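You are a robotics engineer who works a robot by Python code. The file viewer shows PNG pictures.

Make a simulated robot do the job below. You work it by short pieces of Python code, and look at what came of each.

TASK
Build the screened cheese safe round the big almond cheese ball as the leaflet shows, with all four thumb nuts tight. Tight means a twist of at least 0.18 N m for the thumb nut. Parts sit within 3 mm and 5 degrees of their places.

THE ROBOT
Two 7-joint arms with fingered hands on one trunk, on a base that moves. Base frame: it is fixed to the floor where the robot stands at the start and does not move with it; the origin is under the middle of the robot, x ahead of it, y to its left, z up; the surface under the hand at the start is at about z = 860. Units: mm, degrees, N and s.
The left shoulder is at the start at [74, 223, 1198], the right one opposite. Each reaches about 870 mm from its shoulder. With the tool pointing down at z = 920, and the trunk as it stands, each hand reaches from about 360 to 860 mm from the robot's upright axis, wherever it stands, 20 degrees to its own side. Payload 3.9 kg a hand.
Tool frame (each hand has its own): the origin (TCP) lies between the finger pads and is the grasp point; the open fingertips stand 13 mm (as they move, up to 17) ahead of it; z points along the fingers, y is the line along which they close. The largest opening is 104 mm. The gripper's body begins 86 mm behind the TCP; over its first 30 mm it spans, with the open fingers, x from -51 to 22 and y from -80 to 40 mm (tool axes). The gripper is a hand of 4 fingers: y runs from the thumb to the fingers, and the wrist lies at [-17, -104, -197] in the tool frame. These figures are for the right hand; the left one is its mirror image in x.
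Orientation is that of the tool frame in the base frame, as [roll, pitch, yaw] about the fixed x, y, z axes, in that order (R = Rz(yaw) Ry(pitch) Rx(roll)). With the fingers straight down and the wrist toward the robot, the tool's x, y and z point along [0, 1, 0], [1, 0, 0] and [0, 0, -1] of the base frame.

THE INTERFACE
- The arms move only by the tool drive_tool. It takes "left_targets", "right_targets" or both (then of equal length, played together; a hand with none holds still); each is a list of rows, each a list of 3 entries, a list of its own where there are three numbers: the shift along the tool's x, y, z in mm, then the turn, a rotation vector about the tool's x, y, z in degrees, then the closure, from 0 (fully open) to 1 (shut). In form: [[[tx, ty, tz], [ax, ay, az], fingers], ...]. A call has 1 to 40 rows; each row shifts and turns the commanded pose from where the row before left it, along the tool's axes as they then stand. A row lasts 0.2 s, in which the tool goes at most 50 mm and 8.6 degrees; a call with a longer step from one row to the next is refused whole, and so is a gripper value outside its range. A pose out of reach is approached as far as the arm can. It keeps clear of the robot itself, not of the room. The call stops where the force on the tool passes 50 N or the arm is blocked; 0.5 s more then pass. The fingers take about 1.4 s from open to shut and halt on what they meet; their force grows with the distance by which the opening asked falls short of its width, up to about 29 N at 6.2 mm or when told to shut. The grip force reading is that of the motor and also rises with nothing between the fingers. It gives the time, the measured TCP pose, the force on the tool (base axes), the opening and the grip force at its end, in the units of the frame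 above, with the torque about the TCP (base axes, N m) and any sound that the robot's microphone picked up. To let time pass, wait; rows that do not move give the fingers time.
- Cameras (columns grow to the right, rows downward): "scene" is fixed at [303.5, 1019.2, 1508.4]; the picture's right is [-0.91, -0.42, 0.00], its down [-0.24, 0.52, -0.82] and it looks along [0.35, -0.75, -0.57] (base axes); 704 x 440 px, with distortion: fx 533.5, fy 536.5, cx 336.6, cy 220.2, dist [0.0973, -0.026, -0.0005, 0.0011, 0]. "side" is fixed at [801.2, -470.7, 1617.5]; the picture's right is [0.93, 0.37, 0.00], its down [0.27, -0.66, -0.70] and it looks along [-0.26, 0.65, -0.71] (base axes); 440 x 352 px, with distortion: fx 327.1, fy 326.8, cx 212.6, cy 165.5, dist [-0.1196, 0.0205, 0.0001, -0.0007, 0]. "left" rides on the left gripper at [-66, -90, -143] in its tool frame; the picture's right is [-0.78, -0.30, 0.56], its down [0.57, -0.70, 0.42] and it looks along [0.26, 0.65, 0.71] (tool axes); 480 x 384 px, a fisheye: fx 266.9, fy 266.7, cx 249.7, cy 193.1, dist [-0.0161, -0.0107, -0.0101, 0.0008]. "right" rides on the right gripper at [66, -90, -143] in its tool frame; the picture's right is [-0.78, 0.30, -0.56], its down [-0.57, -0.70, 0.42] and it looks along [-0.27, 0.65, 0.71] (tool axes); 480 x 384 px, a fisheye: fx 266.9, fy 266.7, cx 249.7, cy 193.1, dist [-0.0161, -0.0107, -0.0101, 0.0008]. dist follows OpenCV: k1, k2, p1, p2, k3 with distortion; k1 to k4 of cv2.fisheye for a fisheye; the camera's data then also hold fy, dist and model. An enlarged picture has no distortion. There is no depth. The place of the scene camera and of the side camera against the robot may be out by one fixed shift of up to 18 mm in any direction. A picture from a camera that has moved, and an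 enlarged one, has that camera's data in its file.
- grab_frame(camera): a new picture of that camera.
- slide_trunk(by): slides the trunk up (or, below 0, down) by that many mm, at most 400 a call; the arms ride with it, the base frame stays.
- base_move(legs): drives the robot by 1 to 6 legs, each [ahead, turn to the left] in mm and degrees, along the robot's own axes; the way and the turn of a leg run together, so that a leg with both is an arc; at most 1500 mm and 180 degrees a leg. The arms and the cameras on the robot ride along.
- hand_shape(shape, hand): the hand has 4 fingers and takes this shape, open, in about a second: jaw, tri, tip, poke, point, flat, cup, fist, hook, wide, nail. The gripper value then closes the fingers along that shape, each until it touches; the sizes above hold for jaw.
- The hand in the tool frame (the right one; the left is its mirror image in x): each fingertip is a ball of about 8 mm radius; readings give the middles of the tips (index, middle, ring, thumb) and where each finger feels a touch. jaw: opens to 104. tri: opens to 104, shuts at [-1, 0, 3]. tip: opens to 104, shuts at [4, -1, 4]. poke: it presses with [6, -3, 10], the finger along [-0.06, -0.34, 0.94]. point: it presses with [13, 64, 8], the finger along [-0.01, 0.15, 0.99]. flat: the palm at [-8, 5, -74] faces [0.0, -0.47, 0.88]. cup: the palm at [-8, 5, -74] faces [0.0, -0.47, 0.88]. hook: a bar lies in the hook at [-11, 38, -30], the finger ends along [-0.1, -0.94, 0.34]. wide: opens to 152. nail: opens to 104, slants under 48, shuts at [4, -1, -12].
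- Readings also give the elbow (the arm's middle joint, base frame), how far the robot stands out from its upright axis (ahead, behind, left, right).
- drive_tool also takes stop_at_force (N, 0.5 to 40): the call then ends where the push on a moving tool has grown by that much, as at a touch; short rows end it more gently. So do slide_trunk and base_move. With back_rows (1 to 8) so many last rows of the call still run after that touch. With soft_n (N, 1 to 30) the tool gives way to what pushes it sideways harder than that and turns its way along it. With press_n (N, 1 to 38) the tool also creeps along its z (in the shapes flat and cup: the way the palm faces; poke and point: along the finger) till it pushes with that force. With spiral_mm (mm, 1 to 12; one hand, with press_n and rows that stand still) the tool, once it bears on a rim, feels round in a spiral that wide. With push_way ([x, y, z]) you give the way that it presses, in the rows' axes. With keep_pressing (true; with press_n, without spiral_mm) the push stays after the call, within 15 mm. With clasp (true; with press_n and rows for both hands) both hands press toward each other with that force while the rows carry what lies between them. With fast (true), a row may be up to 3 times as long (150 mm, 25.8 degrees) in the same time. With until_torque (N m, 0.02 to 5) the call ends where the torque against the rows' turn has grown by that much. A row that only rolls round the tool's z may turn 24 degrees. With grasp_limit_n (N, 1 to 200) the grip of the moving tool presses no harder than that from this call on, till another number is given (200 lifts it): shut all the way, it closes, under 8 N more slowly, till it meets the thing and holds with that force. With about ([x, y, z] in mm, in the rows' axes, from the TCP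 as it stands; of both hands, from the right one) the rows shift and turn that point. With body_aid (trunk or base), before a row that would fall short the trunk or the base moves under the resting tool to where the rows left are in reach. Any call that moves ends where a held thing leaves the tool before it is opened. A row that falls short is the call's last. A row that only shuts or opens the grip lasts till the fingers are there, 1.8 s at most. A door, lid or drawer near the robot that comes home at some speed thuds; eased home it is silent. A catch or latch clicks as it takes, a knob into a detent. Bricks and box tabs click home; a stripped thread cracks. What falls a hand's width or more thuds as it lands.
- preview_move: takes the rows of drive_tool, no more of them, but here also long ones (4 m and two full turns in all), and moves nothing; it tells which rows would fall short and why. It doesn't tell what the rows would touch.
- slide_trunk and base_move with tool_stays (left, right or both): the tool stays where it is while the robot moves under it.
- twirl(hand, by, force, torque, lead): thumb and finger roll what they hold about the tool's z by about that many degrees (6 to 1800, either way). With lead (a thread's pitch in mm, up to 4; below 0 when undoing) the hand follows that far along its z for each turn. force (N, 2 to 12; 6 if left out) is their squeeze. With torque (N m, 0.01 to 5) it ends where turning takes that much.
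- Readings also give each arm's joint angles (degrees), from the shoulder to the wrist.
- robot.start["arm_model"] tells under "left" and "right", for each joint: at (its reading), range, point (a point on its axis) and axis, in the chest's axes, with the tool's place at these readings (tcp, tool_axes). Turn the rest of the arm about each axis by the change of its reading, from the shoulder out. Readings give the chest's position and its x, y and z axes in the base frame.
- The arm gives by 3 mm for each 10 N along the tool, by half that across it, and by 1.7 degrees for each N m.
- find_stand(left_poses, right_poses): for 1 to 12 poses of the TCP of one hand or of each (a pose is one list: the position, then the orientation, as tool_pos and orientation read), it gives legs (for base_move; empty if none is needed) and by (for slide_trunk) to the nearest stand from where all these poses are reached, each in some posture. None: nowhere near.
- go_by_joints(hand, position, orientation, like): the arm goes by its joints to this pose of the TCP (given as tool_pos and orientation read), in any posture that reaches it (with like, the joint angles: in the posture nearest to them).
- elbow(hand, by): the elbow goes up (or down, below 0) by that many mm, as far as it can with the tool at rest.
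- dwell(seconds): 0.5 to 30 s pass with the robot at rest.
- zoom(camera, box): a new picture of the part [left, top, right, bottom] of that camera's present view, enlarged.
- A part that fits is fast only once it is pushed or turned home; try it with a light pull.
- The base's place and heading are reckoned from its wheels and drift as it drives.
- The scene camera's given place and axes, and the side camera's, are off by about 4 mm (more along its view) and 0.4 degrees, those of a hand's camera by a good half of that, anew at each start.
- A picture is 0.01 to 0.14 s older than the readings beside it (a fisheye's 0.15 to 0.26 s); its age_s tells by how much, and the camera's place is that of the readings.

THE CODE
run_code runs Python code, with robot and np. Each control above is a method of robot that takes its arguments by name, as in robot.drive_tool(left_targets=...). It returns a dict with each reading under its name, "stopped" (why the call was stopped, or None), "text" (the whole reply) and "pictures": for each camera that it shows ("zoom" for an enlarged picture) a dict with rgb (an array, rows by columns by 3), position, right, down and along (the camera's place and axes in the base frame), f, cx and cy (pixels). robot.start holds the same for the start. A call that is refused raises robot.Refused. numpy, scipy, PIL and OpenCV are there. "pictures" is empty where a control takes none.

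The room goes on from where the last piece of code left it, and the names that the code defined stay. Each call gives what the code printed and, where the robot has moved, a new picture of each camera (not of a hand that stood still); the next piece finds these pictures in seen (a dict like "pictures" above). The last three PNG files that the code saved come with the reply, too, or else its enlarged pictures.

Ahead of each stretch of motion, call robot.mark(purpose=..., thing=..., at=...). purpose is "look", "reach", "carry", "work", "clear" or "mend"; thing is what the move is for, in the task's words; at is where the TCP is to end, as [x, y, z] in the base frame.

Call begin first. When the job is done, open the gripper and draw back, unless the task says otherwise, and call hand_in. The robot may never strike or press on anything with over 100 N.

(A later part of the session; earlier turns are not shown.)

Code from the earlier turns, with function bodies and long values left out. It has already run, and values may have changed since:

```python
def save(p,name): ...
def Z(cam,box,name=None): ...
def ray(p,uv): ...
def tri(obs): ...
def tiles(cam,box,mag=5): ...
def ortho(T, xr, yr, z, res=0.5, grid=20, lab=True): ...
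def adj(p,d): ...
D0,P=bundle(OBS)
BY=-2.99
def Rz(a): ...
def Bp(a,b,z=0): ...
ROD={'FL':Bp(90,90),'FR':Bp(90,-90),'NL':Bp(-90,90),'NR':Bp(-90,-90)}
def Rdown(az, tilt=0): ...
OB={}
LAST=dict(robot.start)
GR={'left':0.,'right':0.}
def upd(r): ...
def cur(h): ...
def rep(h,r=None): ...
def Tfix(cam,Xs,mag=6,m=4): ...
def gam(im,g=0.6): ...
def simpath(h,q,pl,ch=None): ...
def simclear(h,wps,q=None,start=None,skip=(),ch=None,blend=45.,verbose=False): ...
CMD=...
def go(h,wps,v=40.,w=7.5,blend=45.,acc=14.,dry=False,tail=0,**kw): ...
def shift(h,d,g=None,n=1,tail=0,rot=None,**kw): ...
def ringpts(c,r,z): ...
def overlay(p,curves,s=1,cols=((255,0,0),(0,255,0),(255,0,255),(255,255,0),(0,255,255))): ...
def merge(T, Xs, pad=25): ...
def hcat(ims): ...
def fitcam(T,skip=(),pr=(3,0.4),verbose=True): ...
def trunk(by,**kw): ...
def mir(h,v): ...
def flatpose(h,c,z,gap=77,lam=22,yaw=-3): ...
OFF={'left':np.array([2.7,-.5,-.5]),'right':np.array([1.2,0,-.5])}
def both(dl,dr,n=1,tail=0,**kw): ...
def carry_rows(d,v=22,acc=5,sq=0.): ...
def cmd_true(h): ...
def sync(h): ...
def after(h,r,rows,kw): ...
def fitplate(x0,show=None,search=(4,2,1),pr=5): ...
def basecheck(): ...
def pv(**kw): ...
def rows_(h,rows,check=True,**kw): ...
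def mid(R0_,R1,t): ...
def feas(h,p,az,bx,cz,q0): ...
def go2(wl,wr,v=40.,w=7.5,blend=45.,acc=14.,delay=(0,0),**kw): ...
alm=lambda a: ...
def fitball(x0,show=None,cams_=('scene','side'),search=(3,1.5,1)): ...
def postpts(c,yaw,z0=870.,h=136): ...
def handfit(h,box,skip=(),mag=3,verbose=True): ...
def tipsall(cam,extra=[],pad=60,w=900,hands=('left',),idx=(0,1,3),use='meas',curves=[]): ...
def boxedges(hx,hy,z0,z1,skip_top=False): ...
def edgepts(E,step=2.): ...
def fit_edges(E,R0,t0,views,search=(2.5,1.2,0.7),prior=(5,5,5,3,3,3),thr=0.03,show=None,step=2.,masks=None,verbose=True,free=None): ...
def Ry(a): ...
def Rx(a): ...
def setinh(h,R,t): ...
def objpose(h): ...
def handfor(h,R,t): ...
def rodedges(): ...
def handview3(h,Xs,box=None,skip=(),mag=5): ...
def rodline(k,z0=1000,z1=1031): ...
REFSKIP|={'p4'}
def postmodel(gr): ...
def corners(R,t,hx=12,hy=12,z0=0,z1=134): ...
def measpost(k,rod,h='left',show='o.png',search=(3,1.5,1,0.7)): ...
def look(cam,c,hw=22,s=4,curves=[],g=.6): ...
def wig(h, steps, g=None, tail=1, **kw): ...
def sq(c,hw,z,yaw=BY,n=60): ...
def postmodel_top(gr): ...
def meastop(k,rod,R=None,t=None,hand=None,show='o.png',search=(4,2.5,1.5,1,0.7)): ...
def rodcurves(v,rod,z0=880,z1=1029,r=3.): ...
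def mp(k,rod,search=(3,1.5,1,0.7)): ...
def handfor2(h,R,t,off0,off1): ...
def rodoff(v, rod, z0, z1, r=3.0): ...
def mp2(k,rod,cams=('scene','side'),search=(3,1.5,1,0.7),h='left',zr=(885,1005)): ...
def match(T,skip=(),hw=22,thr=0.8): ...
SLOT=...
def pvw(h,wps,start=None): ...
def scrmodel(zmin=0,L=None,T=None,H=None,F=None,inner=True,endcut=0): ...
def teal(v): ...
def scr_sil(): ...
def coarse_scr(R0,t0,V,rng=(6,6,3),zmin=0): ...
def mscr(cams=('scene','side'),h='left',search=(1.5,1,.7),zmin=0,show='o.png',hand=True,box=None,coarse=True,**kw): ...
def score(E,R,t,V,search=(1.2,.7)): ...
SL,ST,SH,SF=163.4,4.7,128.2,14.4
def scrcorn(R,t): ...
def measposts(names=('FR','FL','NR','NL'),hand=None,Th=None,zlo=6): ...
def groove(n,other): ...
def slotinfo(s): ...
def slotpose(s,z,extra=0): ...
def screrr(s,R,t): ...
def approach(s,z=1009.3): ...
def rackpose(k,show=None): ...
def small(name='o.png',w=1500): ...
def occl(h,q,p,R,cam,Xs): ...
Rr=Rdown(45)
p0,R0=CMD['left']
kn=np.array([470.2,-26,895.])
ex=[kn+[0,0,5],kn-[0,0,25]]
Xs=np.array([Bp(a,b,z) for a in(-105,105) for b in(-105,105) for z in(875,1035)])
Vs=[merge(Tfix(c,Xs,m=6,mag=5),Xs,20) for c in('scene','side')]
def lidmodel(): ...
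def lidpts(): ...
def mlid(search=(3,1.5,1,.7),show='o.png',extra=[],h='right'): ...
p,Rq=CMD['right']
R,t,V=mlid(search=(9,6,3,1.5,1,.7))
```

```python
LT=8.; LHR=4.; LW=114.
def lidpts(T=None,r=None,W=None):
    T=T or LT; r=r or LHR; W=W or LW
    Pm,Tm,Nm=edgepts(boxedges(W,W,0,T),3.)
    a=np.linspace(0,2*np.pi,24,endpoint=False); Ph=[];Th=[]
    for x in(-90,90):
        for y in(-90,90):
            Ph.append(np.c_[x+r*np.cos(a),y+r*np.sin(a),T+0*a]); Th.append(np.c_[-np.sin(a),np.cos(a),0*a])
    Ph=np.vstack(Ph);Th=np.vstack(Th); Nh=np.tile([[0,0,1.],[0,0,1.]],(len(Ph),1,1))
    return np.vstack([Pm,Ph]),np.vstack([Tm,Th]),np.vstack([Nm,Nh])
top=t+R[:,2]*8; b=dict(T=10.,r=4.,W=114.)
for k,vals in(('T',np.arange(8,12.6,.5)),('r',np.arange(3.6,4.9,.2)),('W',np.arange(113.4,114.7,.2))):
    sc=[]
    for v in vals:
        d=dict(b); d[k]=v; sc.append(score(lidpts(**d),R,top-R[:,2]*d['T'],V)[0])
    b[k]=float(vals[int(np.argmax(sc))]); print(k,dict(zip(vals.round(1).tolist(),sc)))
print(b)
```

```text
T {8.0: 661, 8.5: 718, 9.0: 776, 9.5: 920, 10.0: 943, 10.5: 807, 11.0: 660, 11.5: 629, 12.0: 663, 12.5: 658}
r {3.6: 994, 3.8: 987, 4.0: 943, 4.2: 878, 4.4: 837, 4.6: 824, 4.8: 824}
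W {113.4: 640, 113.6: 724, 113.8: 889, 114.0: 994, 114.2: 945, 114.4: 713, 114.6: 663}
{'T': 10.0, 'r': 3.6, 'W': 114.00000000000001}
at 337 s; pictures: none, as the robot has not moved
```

```python
LT,LHR=10.,3.7
setinh('right',R,top-R[:,2]*10); R,t,V=mlid(show=None,search=(1.2,.7))
Tl=tiles('left',[280,0,480,300],3); dL=fitcam(Tl,skip=tuple(REFSKIP)+('mc',),pr=(5,0.4))
LCEN=np.mean([ROD[k] for k in('FL','FR','NL','NR')],0); print(LCEN)
def liderr(R,t):
    for n,(a,b) in(('FL',(90,90)),('FR',(90,-90)),('NL',(-90,90)),('NR',(-90,-90))):
        print('  ',n,(t+R@[a,b,0]-ROD[n]).round(2))
ph,Rh=handfor('right',Rz(BY),LCEN+[0.1,0,1036.])
p,Rq=CMD['right']
go('right',[(ph+[0,-30,12],Rh,1.),(ph,Rh,1.)],v=35,acc=9,blend=25,tail=4)
R,t,V=mlid(search=(4,2,1,.7)); liderr(R,t)
```

```text
origin [ 472.25   -0.33 1045.89] rot [ 0.11  0.49 -5.23] inl [(525, 542), (473, 496)]
cam fit [-1.48 -0.45  0.93 -0.01  0.06 -0.01] n 12 inl 10 med 0.15
[482.05 262.9    0.  ]
right t 341.0 pos [ 478.   262.3 1075.3] az 48.60 zax [ 0.51 -0.18] F [0.0, -0.4, -4.1] T [0.02, 0.0, -0.02] w 22.3 gf 20.0 stop None
   q [64.5, 1.9, -66.5, 80.4, 36.8, -66.1, 39.3] el [301.3, -153.3, 1226.9] chest [-33.8, 1.5, 1349.1] tips [[8.1, 18.5, 3.9], [-10.6, 19.4, 3.9], [-30.2, -5.0, -63.6], [0.2, -22.3, 3.4]]
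   > left_mean force: [-0.15, -0.06, -0.05]
   > right_mean force: [-0.22, -0.07, -3.71]
   > right_touch: [[6.0, 14.0, 3.4], [-9.0, 15.7, 4.4], -, [-0.3, -15.6, 2.5]]
   > right joints allow a turn about the tool's z of: [50.0, -70.0]
   > stops so far: 1, the hardest at 57 N
   cmd [ 479.39  263.83 1074.48] meas-cmd [-1.39 -1.53  0.82]
origin [ 481.94  263.02 1035.65] rot [ 0.13  0.08 -2.93] inl [(506, 525), (480, 530)]
   FL [  -0.19    0.21 1035.74]
   FR [  -0.01    0.21 1035.32]
   NL [  -0.2     0.03 1035.98]
   NR [  -0.02    0.03 1035.56]
at 341 s; pictures: scene, right, side, o.png
```

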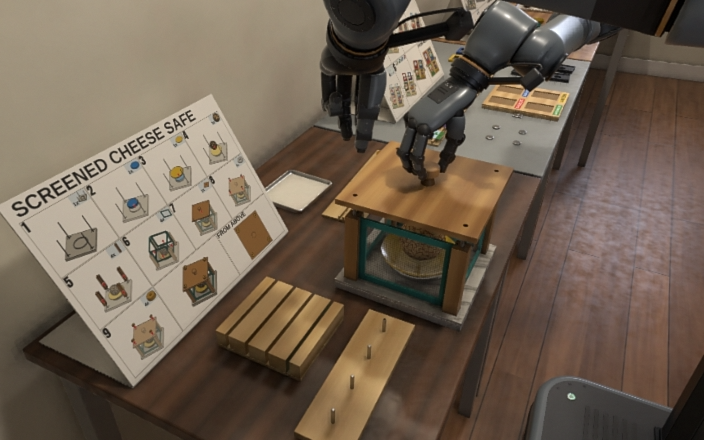

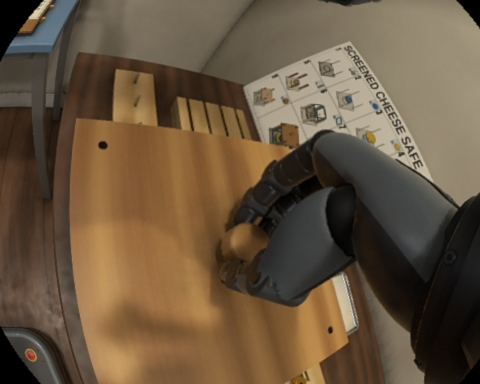

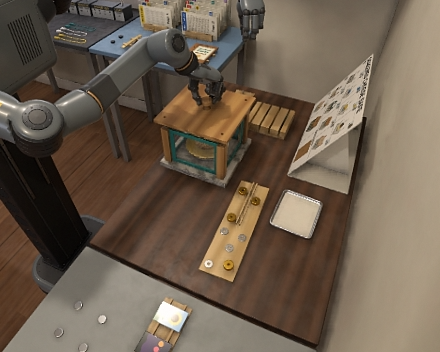

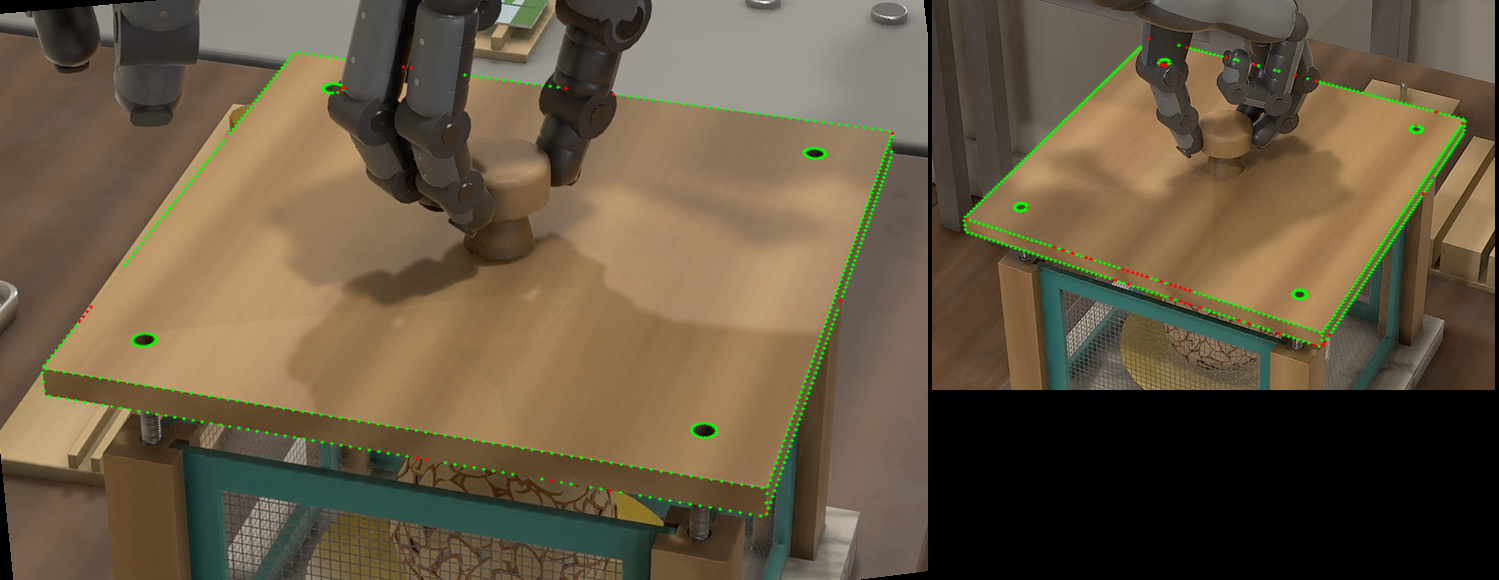

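```python
wig('right',[([0.1,0,-2.5],[0,0,0])]*4+[([0,0,-4],[0,0,0])]*4+[([0,0,-2],[0,0,0]),([0,0,-1.5],[0,0,0])],tail=2,stop_at_force=5)
R,t,V=mlid(search=(4,2,1,.7)); liderr(R,t)
```

```text
right t 343.6 pos [ 479.6  263.3 1045.9] az 48.60 zax [ 0.57 -0.11] F [0.2, 1.4, 0.1] T [0.04, -0.01, 0.03] w 22.3 gf 20.0 stop None
   q [62.4, 1.3, -68.4, 78.1, 35.0, -63.0, 39.3] el [297.6, -151.4, 1217.0] chest [-34.2, 1.5, 1349.1] tips [[8.5, 19.3, 3.5], [-10.6, 19.4, 3.9], [-30.2, -5.0, -63.6], [0.2, -22.3, 3.4]]
   > left_mean force: [0.0, -0.24, 0.03]
   > right_mean force: [0.12, 1.05, -0.12]
   > right_touch: [[5.9, 13.8, 4.5], [-8.6, 14.7, 4.4], -, [-0.4, -16.3, 2.4]]
   > right joints allow a turn about the tool's z of: [50.0, -70.0]
   > stops so far: 1, the hardest at 57 N
   cmd [ 479.79  263.83 1044.98] meas-cmd [-0.19 -0.53  0.92]
origin [ 482.98  262.6  1008.02] rot [ 0.07 -0.1  -3.01] inl [(489, 534), (422, 510)]
   FL [   0.96   -0.34 1008.28]
   FR [   0.89   -0.33 1008.06]
   NL [   0.97   -0.27 1007.97]
   NR [   0.9    -0.26 1007.76]
at 344 s; pictures: scene, right, side, o.png
```

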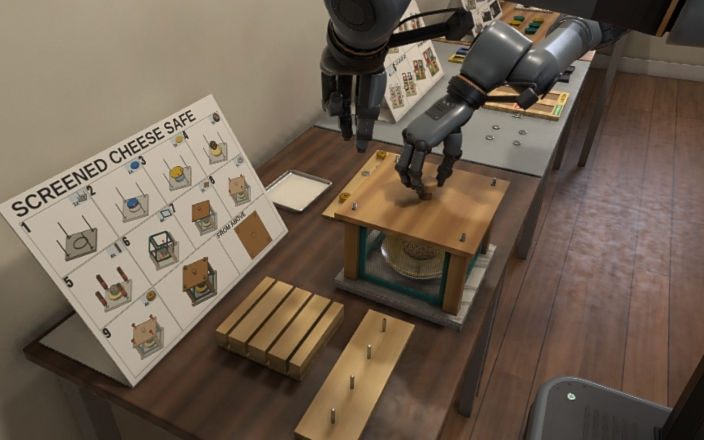

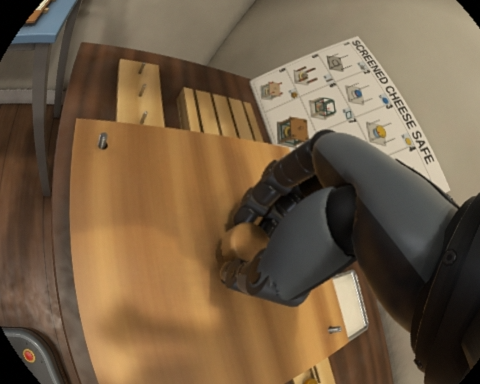

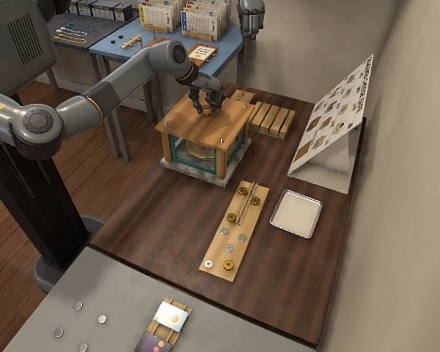

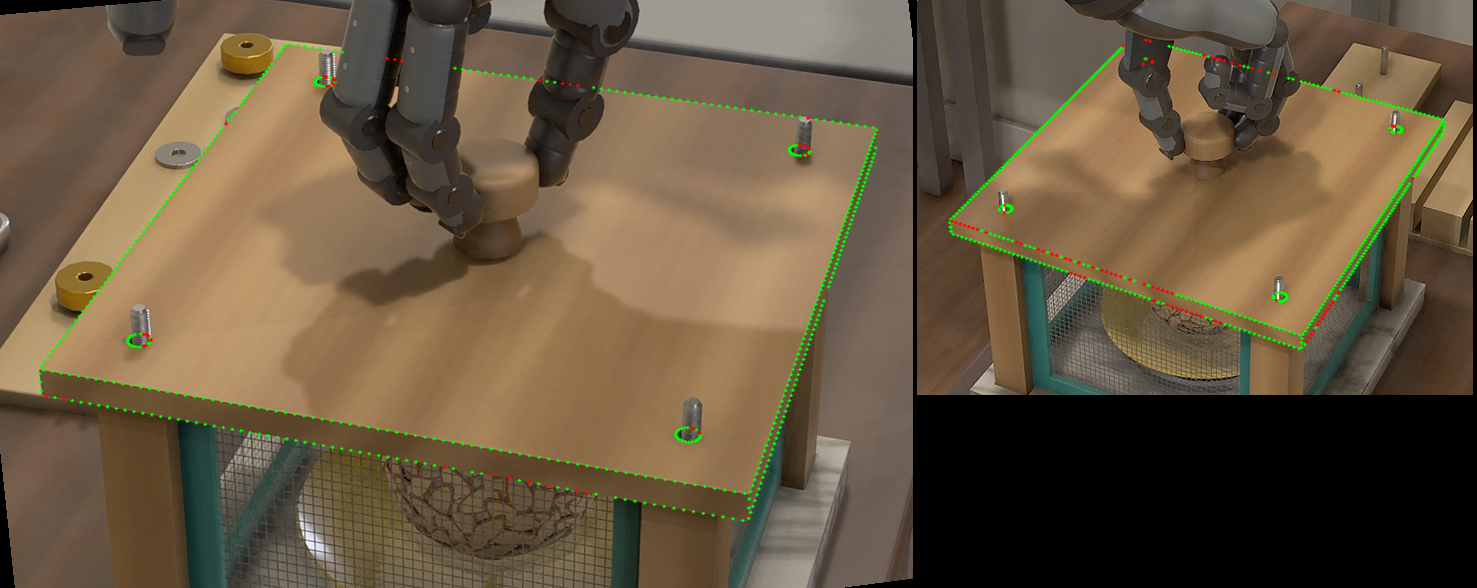

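```python
Xs=np.array([[x,y,866.] for x in(600,740) for y in(-150,200)])
T=Tfix('side',Xs,m=6,mag=6)
im=ortho(T,(600,740),(-150,200),866.3,0.25,20)
print(im.shape); save(np.ascontiguousarray(np.rot90(im,0)),'o.png')
print({k:np.round(v,1) for k,v in P.items() if k[0] in 'wn'})
```

```text
(560, 1400, 3)
{'w1': array([696.6,  -9.9, 869.1]), 'w2': array([675.6, -50.9, 869.2]), 'w3': array([645.5,  -7.8, 869.1]), 'w4': array([ 643.3, -112.8,  869. ]), 'n1': array([694.4, 116.3, 880. ]), 'n2': array([647.9, 138.7, 879.9]), 'n3': array([649.3,  36.5, 879.9]), 'n4': array([ 691.5, -101.1,  879.9])}
at 344 s; pictures: o.png
```

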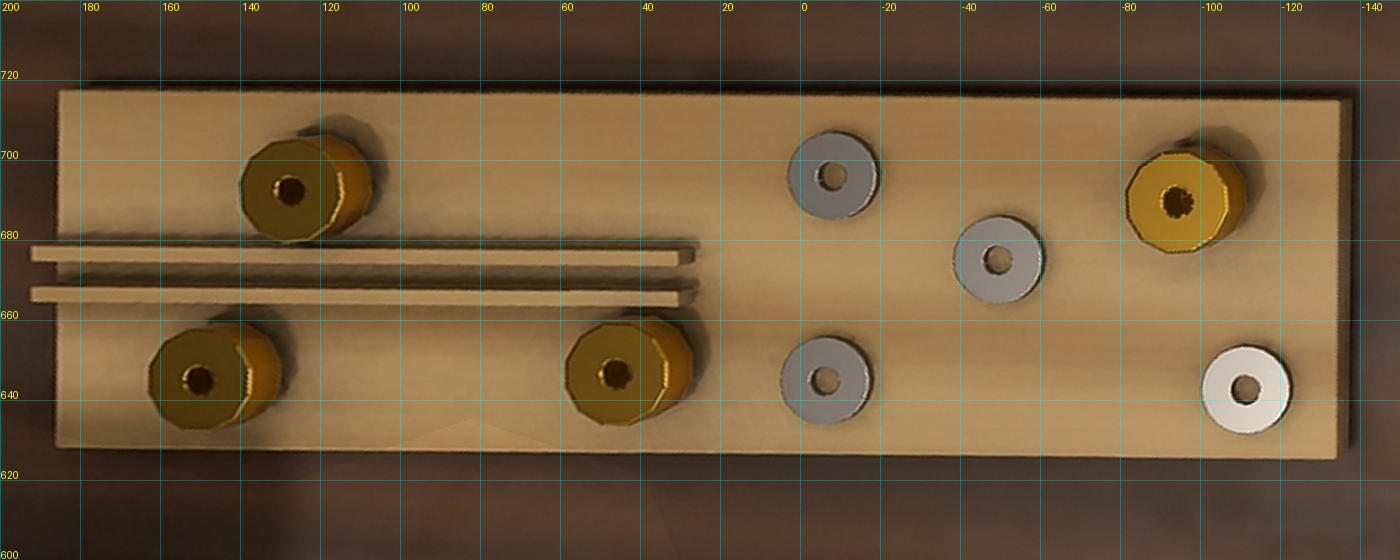

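```python
a=Z('scene',[440,240,704,440]); b=Z('left',[400,60,480,300]); c=Z('side',[0,120,200,352]); d=Z('right',[0,200,120,384])
save(hcat([gam(a['rgb']),gam(b['rgb'])]),'o.png'); save(hcat([gam(c['rgb']),gam(d['rgb'])]),'o2.png')
print(a['rgb'].shape,b['rgb'].shape,c['rgb'].shape,d['rgb'].shape); print(robot.start.keys())
```

```text
(442, 704, 3) (480, 480, 3) (351, 440, 3) (480, 480, 3)
dict_keys(['stopped', 'text', 't', 'left_tool_pos', 'left_orientation', 'left_force', 'left_torque', 'left_gripper_width', 'left_gripper_force', 'left_shape', 'left_fingertips', 'left_joint angles', 'left_elbow', 'right_tool_pos', 'right_orientation', 'right_force', 'right_torque', 'right_gripper_width', 'right_gripper_force', 'right_shape', 'right_fingertips', 'right_joint angles', 'right_elbow', 'trunk travel left (down, up)', 'robot x, y, heading', 'stands out', 'chest position', 'chest axes', 'pictures', 'arm_model'])
at 344 s; pictures: o.png, o2.png
```

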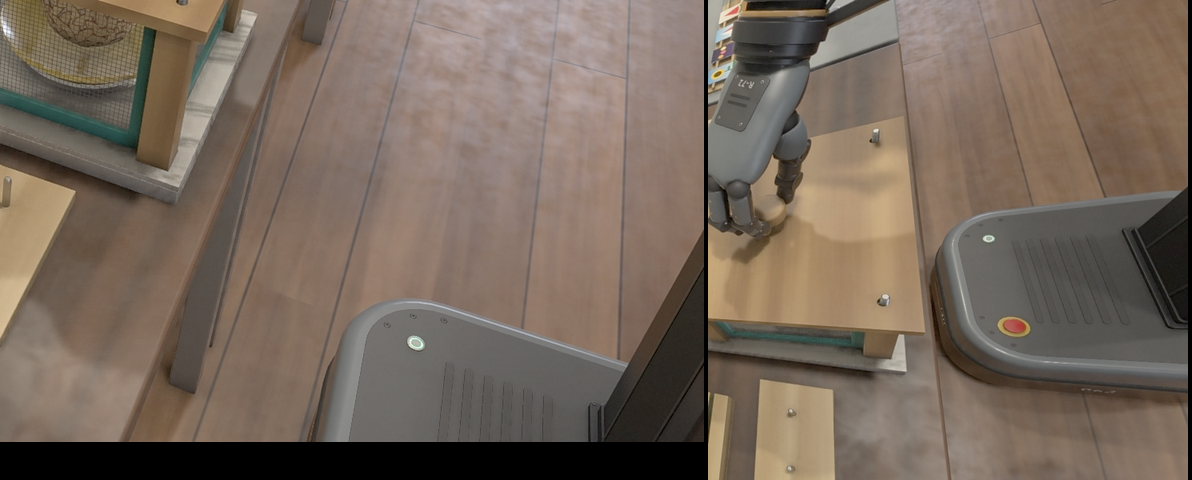

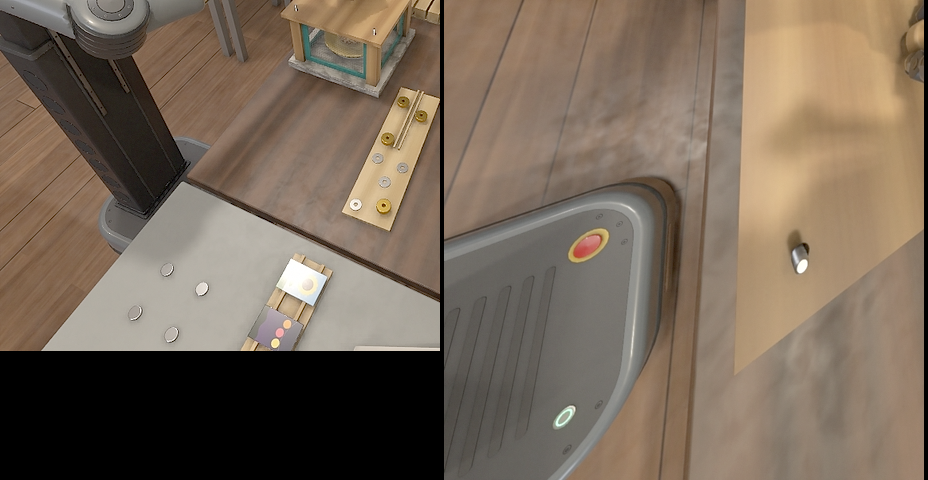

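```python
aa=adj(a,D0['scene'])
G,e=tri([(aa,(415,343)),(b,(280,239)),(d,(121,417))]); print('LED',G,e)
Rb,e=tri([(b,(306,326)),(d,(144,245))]); print('button',Rb,e)
def onz(p,uv,z):
    r=ray(p,uv); o=np.array(p['position']); return o+r*(z-o[2])/r[2]
for uv in((172,385),(194,392),(197,375)): print('leg foot',onz(aa,uv,0))
for z in(G[2]-30,60,20):
    print(z,'front scene',[onz(aa,uv,z).round(0)[:2] for uv in((311,435),(325,375))],'right',[onz(d,uv,z).round(0)[:2] for uv in((237,230),(228,300))],'left',[onz(b,uv,z).round(0)[:2] for uv in((222,280),(232,340),(235,245),(260,218),(290,386))])
print('table edge',onz(aa,(130,440),858),onz(aa,(280,50),858))
print(robot.start['stands out'],LAST['robot x, y, heading'])
```

```text
LED [ 113.49 -115.72  246.88] [0.98 4.82 4.06]
button [112.83 121.08 249.55] [3.48 3.48]
leg foot [ 387.86 -117.15   -0.  ]
leg foot [ 356.26 -118.86    0.  ]
leg foot [ 358.94 -148.91    0.  ]
216.8836162663057 front scene [array([208.,  45.]), array([206., -47.])] right [array([235.,  66.]), array([226., -55.])] left [array([234., -17.]), array([237., 152.]), array([ 195., -122.]), array([ 135., -201.]), array([156., 254.])]
60 front scene [array([197., -73.]), array([ 194., -177.])] right [array([214.,  38.]), array([ 202., -103.])] left [array([207., -87.]), array([211., 105.]), array([ 163., -207.]), array([  95., -296.]), array([119., 222.])]
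20 front scene [array([ 194., -103.]), array([ 191., -210.])] right [array([208.,  31.]), array([ 196., -115.])] left [array([ 201., -105.]), array([204.,  93.]), array([ 155., -228.]), array([  85., -320.]), array([110., 214.])]
table edge [352.85 578.35 858.  ] [337.5  171.25 858.  ]
[582.0, 235.0, 569.0, 411.0] [-36.3, -1.5, -0.3]
at 344 s; pictures: none, as the robot has not moved
```

```python
OB['lid']=(np.array([Bp(a,b,1013) for a in np.linspace(-109,109,23) for b in np.linspace(-109,109,23)]),6)
OB['knob']=(np.array([[482.5,262.7,z] for z in(1025,1035)]),19)
for k in list(OB):
    if k.startswith('s'): OB.pop(k)
jobs=[('w4',20,'NR',45),('w3',30,'FR',45),('w2',30,'NL',55),('w1',30,'FL',50),('n4',20,'NR',45),('n3',75,'FR',60),('n2',75,'NL',65),('n1',75,'FL',55)]
for cz in (1240,):
    ch=np.array([66,1.5,cz]); print('chest',ch)
    p,Rq=CMD['right']; ch1=np.array([66,1.5,1349.]); st=(p+[100,0,40],Rq)
    q=simpath('right',LAST['right_joint angles'],[(p+[0,0,40],Rq,0)])[-1][0]
    w0=np.r_[P['w4'][:2],880.]
    q,st=simclear('right',[(st[0]+[40,-150,0],Rq,0),(w0+[0,0,1349-cz+30],Rdown(20),0)],q=q,start=st,ch=ch1)
    st=(st[0]-[0,0,1349-cz],st[1])
    for n,az,rod,az2 in jobs:
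        pk=np.r_[P[n][:2],880.]; Ra=Rdown(az); Rb_=Rdown(az2); pr=ROD[rod]+[0,0,1040]
        print(n,rod)
        w=[(pk,Ra,0)] if n=='w4' else [(st[0]+[0,0,25],st[1],0),(np.r_[pk[:2],1040]*[1,1,1],Ra,0),(pk,Ra,0)]
        q,st=simclear('right',w,q=q,start=st,ch=ch)
        q,st=simclear('right',[(pk+[0,0,175],Ra,0),(pr+[0,0,20],Rb_,0),(pr,Rb_,0)],q=q,start=st,ch=ch)
```

```text
chest [  66.     1.5 1240. ]
 clear [(113, 'rodFR', 'thumb', [594.0, 210.0, 1085.0]), (115, 'lid', 'knuck', [582.0, 255.0, 1085.0]), (116, 'knob', 'thumb', [582.0, 255.0, 1085.0])] 
  end q [ 33.  49. -50. 113.  32. -63.  43.] el [ 302. -410. 1195.] margins [ 99.  27.  82.  31. 122.  47. 129.]
w4 NR
 clear [(204, 'lid', 'cam', [643.0, -113.0, 880.0]), (214, 'post4', 'cam', [643.0, -113.0, 880.0]), (227, 'rodFR', 'cam', [643.0, -113.0, 902.0])] 
  end q [ 31.  48. -51. 109.  29. -60.  43.] el [ 297. -405. 1075.] margins [ 97.  71.  96.  32. 133.  52. 129.]
 clear [(59, 'rodNR', 'knuck', [387.0, 178.0, 1040.0]), (69, 'lid', 'knuck', [387.0, 178.0, 1040.0]), (76, 'post2', 'knuck', [387.0, 178.0, 1040.0])] 
  end q [ 60.  16. -72. 130.  32. -94.  67.] el [ 409. -224. 1111.] margins [ 97.  38.  75.   8. 117.  18. 105.]
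w3 FR
 clear [(68, 'rodNR', 'knuck', [387.0, 178.0, 1050.0]), (79, 'lid', 'knuck', [387.0, 178.0, 1050.0]), (86, 'post2', 'knuck', [387.0, 178.0, 1050.0])] 
  end q [ 41.  37. -60. 102.  30. -60.  42.] el [ 346. -349. 1074.] margins [107.  38.  77.  13. 120.  18. 106.]
 clear [(59, 'rodFR', 'knuck', [567.0, 168.0, 1040.0]), (69, 'lid', 'knuck', [567.0, 168.0, 1040.0]), (76, 'post4', 'knuck', [567.0, 168.0, 1040.0])] 
  end q [ 64.  20. -61. 106.  43. -77.  44.] el [ 420. -243. 1137.] margins [105.  43.  86.  31. 118.  35. 128.]
w2 NL
 clear [(68, 'rodFR', 'knuck', [567.0, 168.0, 1050.0]), (79, 'lid', 'knuck', [567.0, 168.0, 1050.0]), (86, 'post4', 'knuck', [567.0, 168.0, 1050.0])] 
  end q [ 41.  40. -56.  99.  36. -57.  34.] el [ 343. -363. 1081.] margins [105.  43.  87.  32. 115.  35. 128.]
 clear [(54, 'knob', 'knuck', [469.0, 252.0, 1059.0]), (59, 'rodNL', 'knuck', [397.0, 357.0, 1040.0]), (69, 'lid', 'knuck', [397.0, 357.0, 1040.0])] 
  end q [ 76. -11. -71.  90.  39. -78.  57.] el [ 393.  -78. 1161.] margins [ 93.  12.  76.  28. 114.  31. 115.]
w1 FL
 clear [(55, 'knob', 'knuck', [481.0, 254.0, 1058.0]), (68, 'rodFR', 'knuck', [544.0, 177.0, 1053.0]), (68, 'rodNL', 'knuck', [397.0, 357.0, 1050.0])] 
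  end q [ 47.  33. -60.  90.  36. -56.  36.] el [ 369. -327. 1087.] margins [ 92.  12.  77.  34. 116.  32. 116.]
 clear [(59, 'rodFL', 'knuck', [577.0, 348.0, 1040.0]), (69, 'lid', 'knuck', [577.0, 348.0, 1040.0]), (76, 'post3', 'knuck', [577.0, 348.0, 1040.0])] 
  end q [ 83. -11. -64.  61.  49. -64.  38.] el [ 399.  -69. 1195.] margins [ 86.  12.  83.  43. 114.  40. 131.]
n4 NR
 clear [(68, 'rodFL', 'knuck', [577.0, 348.0, 1050.0]), (79, 'lid', 'knuck', [577.0, 348.0, 1050.0]), (85, 'rodFR', 'thumb', [615.0, 198.0, 1057.0])] 
  end q [ 39.  44. -55.  98.  33. -57.  42.] el [ 333. -381. 1087.] margins [ 86.  12.  84.  34. 114.  37. 126.]
 clear [(59, 'rodNR', 'knuck', [387.0, 178.0, 1040.0]), (69, 'lid', 'knuck', [387.0, 178.0, 1040.0]), (76, 'post2', 'knuck', [387.0, 178.0, 1040.0])] 
  end q [ 62.  17. -72. 130.  33. -93.  68.] el [ 413. -226. 1119.] margins [106.  39.  75.  11. 115.  20. 104.]
n3 FR
 clear [(68, 'rodNR', 'knuck', [387.0, 178.0, 1050.0]), (79, 'lid', 'knuck', [387.0, 178.0, 1050.0]), (79, 'rodFR', 'knuck', [526.0, 103.0, 1052.0])] 
  end q [ 51.  31. -57.  87.  72. -56. -21.] el [ 385. -312. 1101.] margins [107.  39.  76.  13.  86.  20. 104.]
 clear [(59, 'rodFR', 'knuck', [567.0, 168.0, 1040.0]), (69, 'lid', 'knuck', [567.0, 168.0, 1040.0]), (76, 'post4', 'knuck', [567.0, 168.0, 1040.0])] 
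  end q [ 66.  23. -60. 105.  54. -70.  28.] el [ 425. -255. 1151.] margins [103.  46.  87.  39.  85.  44. 144.]
n2 NL
 clear [(38, 'lid', 'palm2', [648.0, 139.0, 907.0]), (50, 'post4', 'palm2', [648.0, 139.0, 887.0]), (64, 'rodFR', 'palm2', [648.0, 139.0, 931.0])] 
  end q [ 59.  17. -63.  75.  69. -52. -15.] el [ 408. -232. 1110.] margins [101.  40.  84.  39.  91.  44. 144.]
 clear [(38, 'lid', 'palm2', [648.0, 139.0, 913.0]), (50, 'post4', 'palm2', [648.0, 139.0, 890.0]), (59, 'rodNL', 'knuck', [397.0, 357.0, 1040.0])] 
  end q [ 78.  -8. -71.  91.  46. -72.  47.] el [ 403.  -88. 1172.] margins [ 91.  15.  76.  47.  90.  42. 125.]
n1 FL
 clear [(62, 'knob', 'knuck', [497.0, 277.0, 1057.0]), (68, 'rodNL', 'knuck', [397.0, 357.0, 1050.0]), (77, 'lid', 'cam', [694.0, 116.0, 880.0])] 
  end q [ 63.  14. -60.  62.  76. -53. -26.] el [ 416. -213. 1124.] margins [ 90.  15.  77.  48.  86.  41. 125.]
 clear [(59, 'rodFL', 'knuck', [577.0, 348.0, 1040.0]), (69, 'lid', 'knuck', [577.0, 348.0, 1040.0]), (76, 'post3', 'knuck', [577.0, 348.0, 1040.0])] 
  end q [ 85.  -9. -66.  61.  56. -61.  33.] el [ 404.  -74. 1204.] margins [ 84.  14.  81.  59.  85.  49. 139.]
at 344 s; pictures: none, as the robot has not moved
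```

```python
shift('right',[-0.9,0.4,0],tail=1)
robot.mark(purpose='clear',thing='lid',at=[479,264,1088])
rows_('right',[[[0,0,0],[0,0,0],0.55]])
p,Rq=CMD['right']
go('right',[(p+[0,0,43],Rq,0.55)],v=30)
setinh('right',Rz(BY),LCEN+[0,0,1008.]); R,t,V=mlid(search=(2,1,.7),show=None); liderr(R,t); LIDP=(R,t)
robot.mark(purpose='reach',thing='first washer',at=[644,-8,880])
r=upd(robot.base_move(legs=[[100,0]])); print(r['stopped'],r['robot x, y, heading'],r['t'])
print(sync('right'),sync('left')); rep('right')
```

```text
right t 344.1 pos [ 479.5  263.3 1045.8] az 48.40 zax [ 0.65 -0.17] F [0.8, 1.1, 0.6] T [0.0, 0.01, 0.03] w 22.4 gf 20.1 stop None
   q [62.4, 1.2, -68.4, 78.1, 34.9, -63.1, 39.3] el [297.6, -151.4, 1217.0] chest [-34.1, 1.3, 1349.1] tips [[8.5, 19.3, 3.5], [-10.6, 19.4, 3.9], [-30.2, -5.0, -63.6], [0.2, -22.3, 3.4]]
   > right_touch: [[6.0, 13.6, 3.8], [-9.2, 14.6, 3.5], -, [0.0, -16.7, 3.1]]
   > right joints allow a turn about the tool's z of: [50.0, -70.0]
   > stops so far: 1, the hardest at 57 N
   cmd [ 478.89  264.23 1044.98] meas-cmd [ 0.61 -0.93  0.82]
right t 346.6 pos [ 478.7  262.9 1047.1] az 48.40 zax [ 0.65 -0.17] F [0.4, 0.1, 0.2] T [0.02, 0.02, 0.01] w 47.0 gf 0.1 stop None
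   q [62.3, 1.3, -68.5, 78.2, 34.9, -63.2, 39.4] el [297.9, -154.7, 1214.6] chest [-35.4, 0.9, 1348.3] tips [[10.7, 31.2, 3.8], [-11.2, 32.9, 3.8], [-29.7, -6.5, -54.2], [-0.5, -31.6, 3.4]]
   > left_mean force: [-0.07, -0.05, -0.04]
   > right_mean force: [0.24, 0.36, -0.35]
   > right joints allow a turn about the tool's z of: [50.0, -70.0]
   > stops so far: 1, the hardest at 57 N
   cmd [ 478.89  264.23 1044.98] meas-cmd [-0.19 -1.33  2.12]
right t 347.9 pos [ 478.   262.7 1089.2] az 48.40 zax [ 0.65 -0.17] F [0.4, -0.5, -0.1] T [0.0, -0.05, -0.04] w 47.0 gf 0.0 stop None
   q [65.1, 1.8, -64.9, 81.2, 37.3, -67.9, 38.8] el [306.0, -156.3, 1233.4] chest [-35.4, 1.0, 1348.3] tips [[10.7, 31.2, 3.8], [-11.2, 32.9, 3.8], [-29.7, -6.5, -54.2], [-0.5, -31.6, 3.4]]
   > right joints allow a turn about the tool's z of: [50.0, -70.0]
   > stops so far: 1, the hardest at 57 N
   cmd [ 478.89  264.23 1087.98] meas-cmd [-0.89 -1.53  1.22]
origin [ 482.52  262.33 1007.89] rot [ 0.08 -0.1  -3.  ] inl [(497, 535), (457, 518)]
   FL [   0.49   -0.6  1008.17]
   FR [   0.44   -0.6  1007.91]
   NL [   0.49   -0.55 1007.86]
   NR [   0.44   -0.55 1007.6 ]
None [61.5, -0.8, -0.2] 349.6
[ 579.05  262.7  1087.86] [ 630.75  449.52 1205.24]
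right t 349.6 pos [ 584.   263.5 1085.8] az 48.30 zax [ 0.23 -0.34] F [0.0, -0.1, 0.5] T [0.03, 0.04, 0.04] w 47.0 gf 0.0 stop None
   q [65.1, 1.8, -64.9, 81.1, 37.3, -67.9, 38.8] el [403.9, -152.9, 1232.8] chest [69.3, 1.2, 1348.1] tips [[10.7, 31.2, 3.8], [-11.2, 32.9, 3.8], [-29.7, -6.5, -54.2], [-0.5, -31.6, 3.4]]
   > stops so far: 1, the hardest at 57 N
at 350 s; pictures: scene, right, left, side, 2359_zoom.png, 2360_zoom.png, 2361_zoom.png
```

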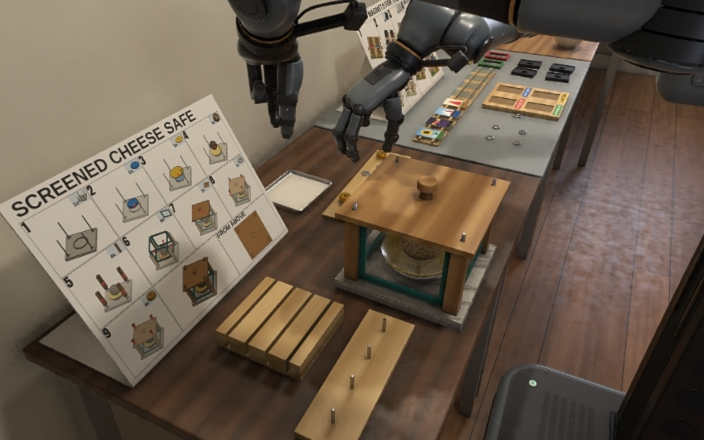

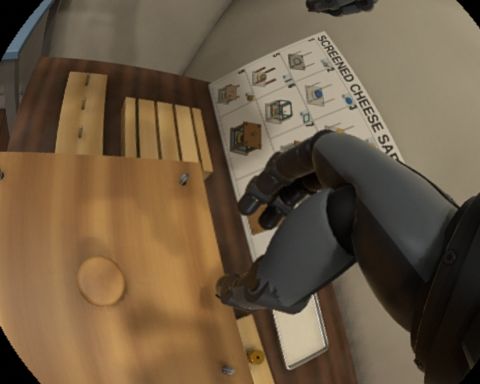

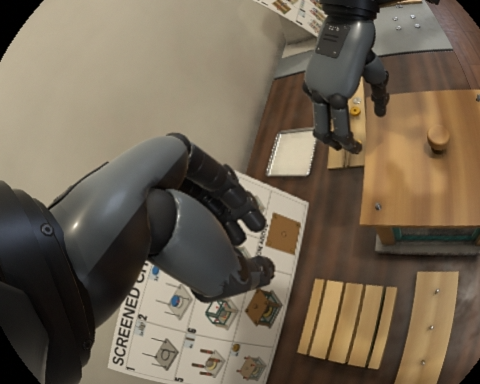

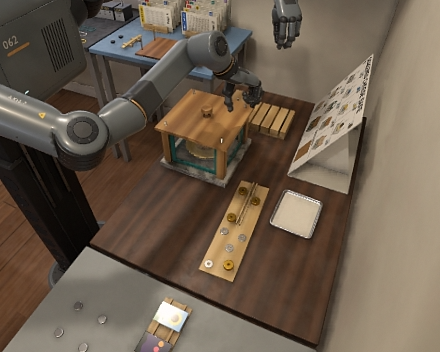

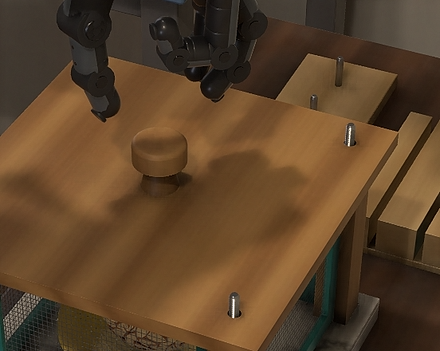

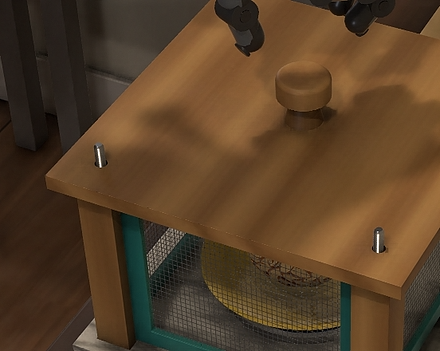

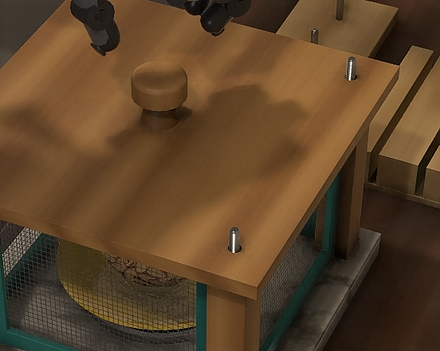

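```python
upd(robot.hand_shape(shape='nail',hand='right')); GR['right']=0.; sync('right'); sync('left'); rep('right')
Rw=Rdown(40)
w=np.r_[P['w3'][:2],1012.]-Rw@[4,0,0]-[1.2,0,0]
p,Rq=CMD['right']
go('right',[(np.array([625,100,1075.]),mid(Rq,Rw,.6),0.45),(w,Rw,0.69)],blend=50)
r=trunk(-108,tool_stays='left'); print(r['t']); print(sync('right'),sync('left')); rep('right')
```

```text
right t 350.5 pos [ 576.9  262.3 1089. ] az 48.40 zax [ 0.65 -0.17] F [1.5, 0.0, 0.0] T [0.0, -0.01, 0.01] w 94.4 gf 0.1 stop None
   q [65.0, 1.9, -64.9, 81.2, 37.2, -67.9, 38.8] el [403.9, -152.9, 1232.8] chest [63.1, 0.7, 1348.4] tips [[11.6, 56.2, 4.9], [-10.7, -4.3, -42.7], [-29.7, -6.5, -54.2], [-0.2, -60.4, 0.9]]
   > stops so far: 1, the hardest at 57 N
right t 353.4 pos [ 645.9  -11.4 1011.3] az 40.20 zax [0.08 0.06] F [-0.4, 0.3, 0.5] T [0.02, -0.02, 0.03] w 33.6 gf 0.0 stop None
   q [42.1, 38.0, -55.9, 103.2, 40.0, -58.8, 26.7] el [347.0, -357.4, 1188.6] chest [64.6, 0.3, 1347.8] tips [[8.7, 21.8, -11.6], [-10.9, -3.8, -46.3], [-29.7, -6.5, -54.2], [1.2, -25.6, -13.2]]
   > right joints allow a turn about the tool's z of: [100.0, -120.0]
   > stops so far: 1, the hardest at 57 N
   cmd [ 646.82  -10.89 1012.  ] meas-cmd [-0.92 -0.51 -0.7 ]
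trunk -104.59999999999991 None
355.6
[647.19 -10.59 903.05] [ 630.75  449.52 1205.24]
right t 355.6 pos [646.5 -10.5 903.5] az 40.20 zax [0.08 0.06] F [0.7, 0.1, 0.4] T [0.0, 0.02, -0.01] w 31.5 gf 0.1 stop None
   q [42.5, 38.3, -56.7, 103.0, 40.0, -58.3, 27.2] el [344.7, -358.7, 1084.6] chest [62.5, 2.1, 1243.2] tips [[8.8, 23.2, -10.7], [-10.9, -2.6, -46.3], [-30.4, -7.6, -52.4], [1.7, -25.5, -13.4]]
   > stops so far: 1, the hardest at 57 N
at 356 s; pictures: scene, right, left, side
```

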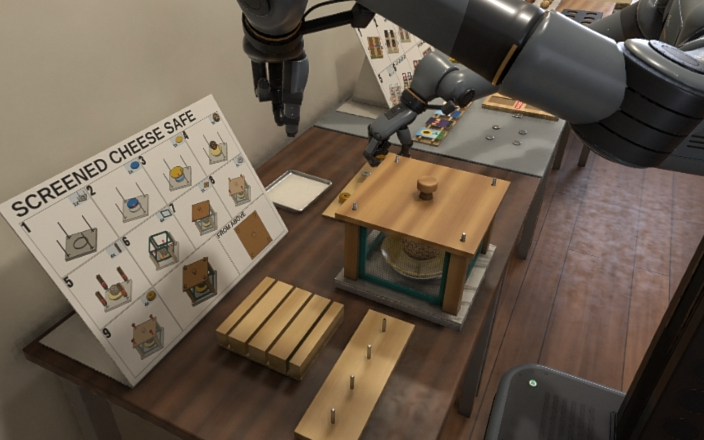

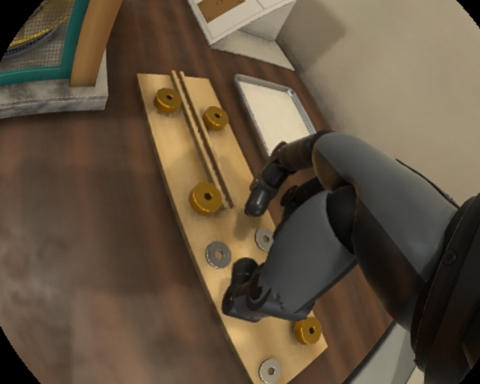

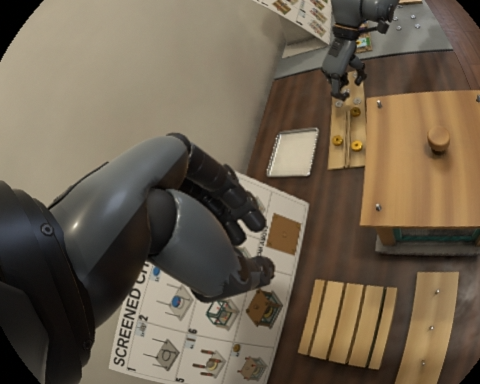

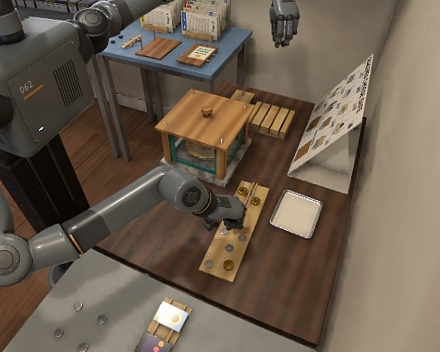

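```python
ex=[P['w3']]
a=tipsall('side',ex,w=600,hands=('right',),idx=(0,3)); b=tipsall('scene',ex,w=600,hands=('right',),idx=(0,3))
Th,pw,Rw_=handfit('right',[60,40,340,384])
X=cur('right')[0]+OFF['right']+np.array(LAST['right_fingertips'])[[0,3]]@cur('right')[1].T
v=merge(Th,list(X)+ex,40); v['rgb']=gam(v['rgb'])
def tipcirc(v,X,r=7.5):
    cs=[]
    for x in X:
        a_=x-v['position'];a_/=np.linalg.norm(a_);u=np.cross(a_,[0,0,1.]);u/=np.linalg.norm(u);w_=np.cross(a_,u);t=np.linspace(0,2*np.pi,120)
        cs.append(x+r*(np.cos(t)[:,None]*u+np.sin(t)[:,None]*w_))
    return cs
c=overlay(v,tipcirc(v,X)+[ringpts(P['w3'],11,869.2)],2)
save(hcat([a,b,c]),'o.png'); print(X, cur('right')[0])
```

```text
cam fit [ 0.24  0.92  0.64 -0.21  0.01  0.14] n 6 inl 6 med 0.07
 TCP by cam [646.69  -9.84 904.09] minus cmd [-0.5   0.75  1.03] rot vs cmd [-0.16 -0.08  0.32]
[[659.73  11.18 913.74]
 [627.11 -25.68 916.36]] [646.5 -10.5 903.5]
at 356 s; pictures: o.png
```

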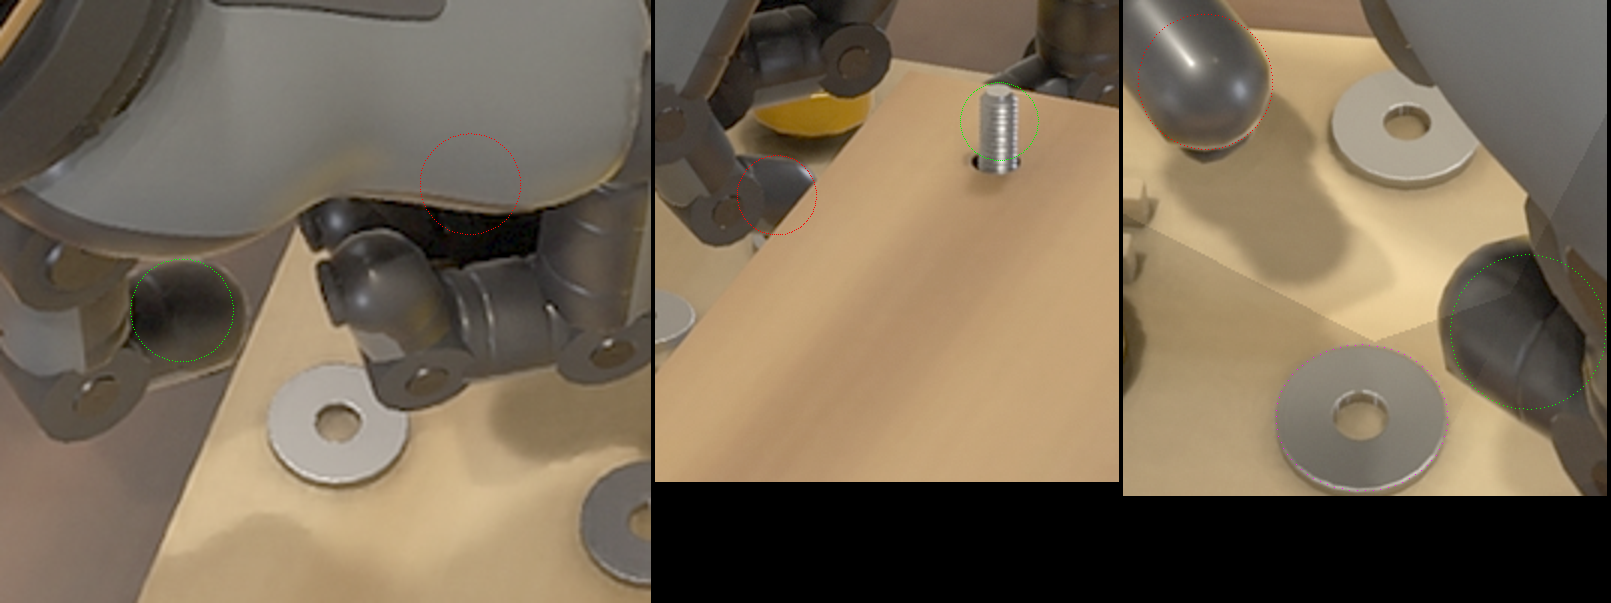

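```python
MIDN=np.array([5.0,-0.7,0])
def nailpose(c,az,z,off=(0.7,0.1,0)):
    R=Rdown(az); return np.r_[c[:2],z]-R@MIDN-np.array(off),R
pw_,Rw=nailpose(P['w3'],30,869.5); print(pw_)
go('right',[(pw_+[0,0,10],Rw,0.69),(pw_,Rw,0.69)],v=20,acc=9,blend=8)
rows_('right',[[[0,0,0],[0,0,0],0.69]]*5,press_n=3)
def rview(Xs,fit=True,mag=5,pad=30,box=[60,40,340,384]):
    if fit: return handview3('right',Xs,box=box,mag=mag)[0]
ex=np.array([P['w3']+[i,j,0] for i in(-26,26) for j in(-26,26)])
v=rview(ex); v['rgb']=gam(v['rgb'])
a=look('side',P['w3'],hw=30,s=3)
save(hcat([a,overlay(v,[],2)]),'o.png')
```

```text
[647.86 -11.91 869.5 ]
right t 357.1 pos [646.8 -12.8 869.1] az 30.10 zax [-0.05  0.09] F [0.3, -0.9, -0.6] T [-0.01, 0.02, 0.0] w 31.6 gf 0.0 stop None
   q [38.6, 34.4, -57.8, 99.7, 28.7, -59.2, 38.3] el [334.9, -343.8, 1064.9] chest [62.7, 2.1, 1243.2] tips [[8.8, 23.2, -10.7], [-10.9, -2.6, -46.3], [-30.4, -7.6, -52.4], [1.7, -25.5, -13.4]]
   > right joints allow a turn about the tool's z of: [110.0, -110.0]
   > stops so far: 1, the hardest at 57 N
   cmd [647.86 -11.91 869.5 ] meas-cmd [-1.06 -0.89 -0.4 ]
  resync; cmd was [647.86 -11.91 869.5 ]
right t 358.3 pos [647.5 -12.6 863.9] az 30.10 zax [0.04 0.14] F [-0.3, 0.6, 0.7] T [0.01, -0.02, 0.02] w 31.6 gf 0.2 stop None
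   q [38.4, 34.0, -58.1, 98.7, 28.3, -58.4, 38.2] el [338.2, -342.3, 1062.8] chest [62.6, 2.0, 1243.2] tips [[9.2, 23.0, -12.1], [-10.9, -2.6, -46.3], [-30.4, -7.6, -52.4], [1.7, -25.5, -13.4]]
   > left_mean force: [-0.03, 0.1, 0.1]
   > right_mean force: [0.05, 0.04, -0.11]
   > right_touch: [[12.7, 17.4, -4.0], -, -, -]
   > right joints allow a turn about the tool's z of: [120.0, -110.0]
   > stops so far: 1, the hardest at 57 N
   cmd [648.2  -12.33 862.95] meas-cmd [-0.7  -0.27  0.95]
cam fit [ 0.97  0.95  0.68 -0.3  -0.06  0.19] n 5 inl 5 med 0.06
at 358 s; pictures: scene, right, side, o.png
```

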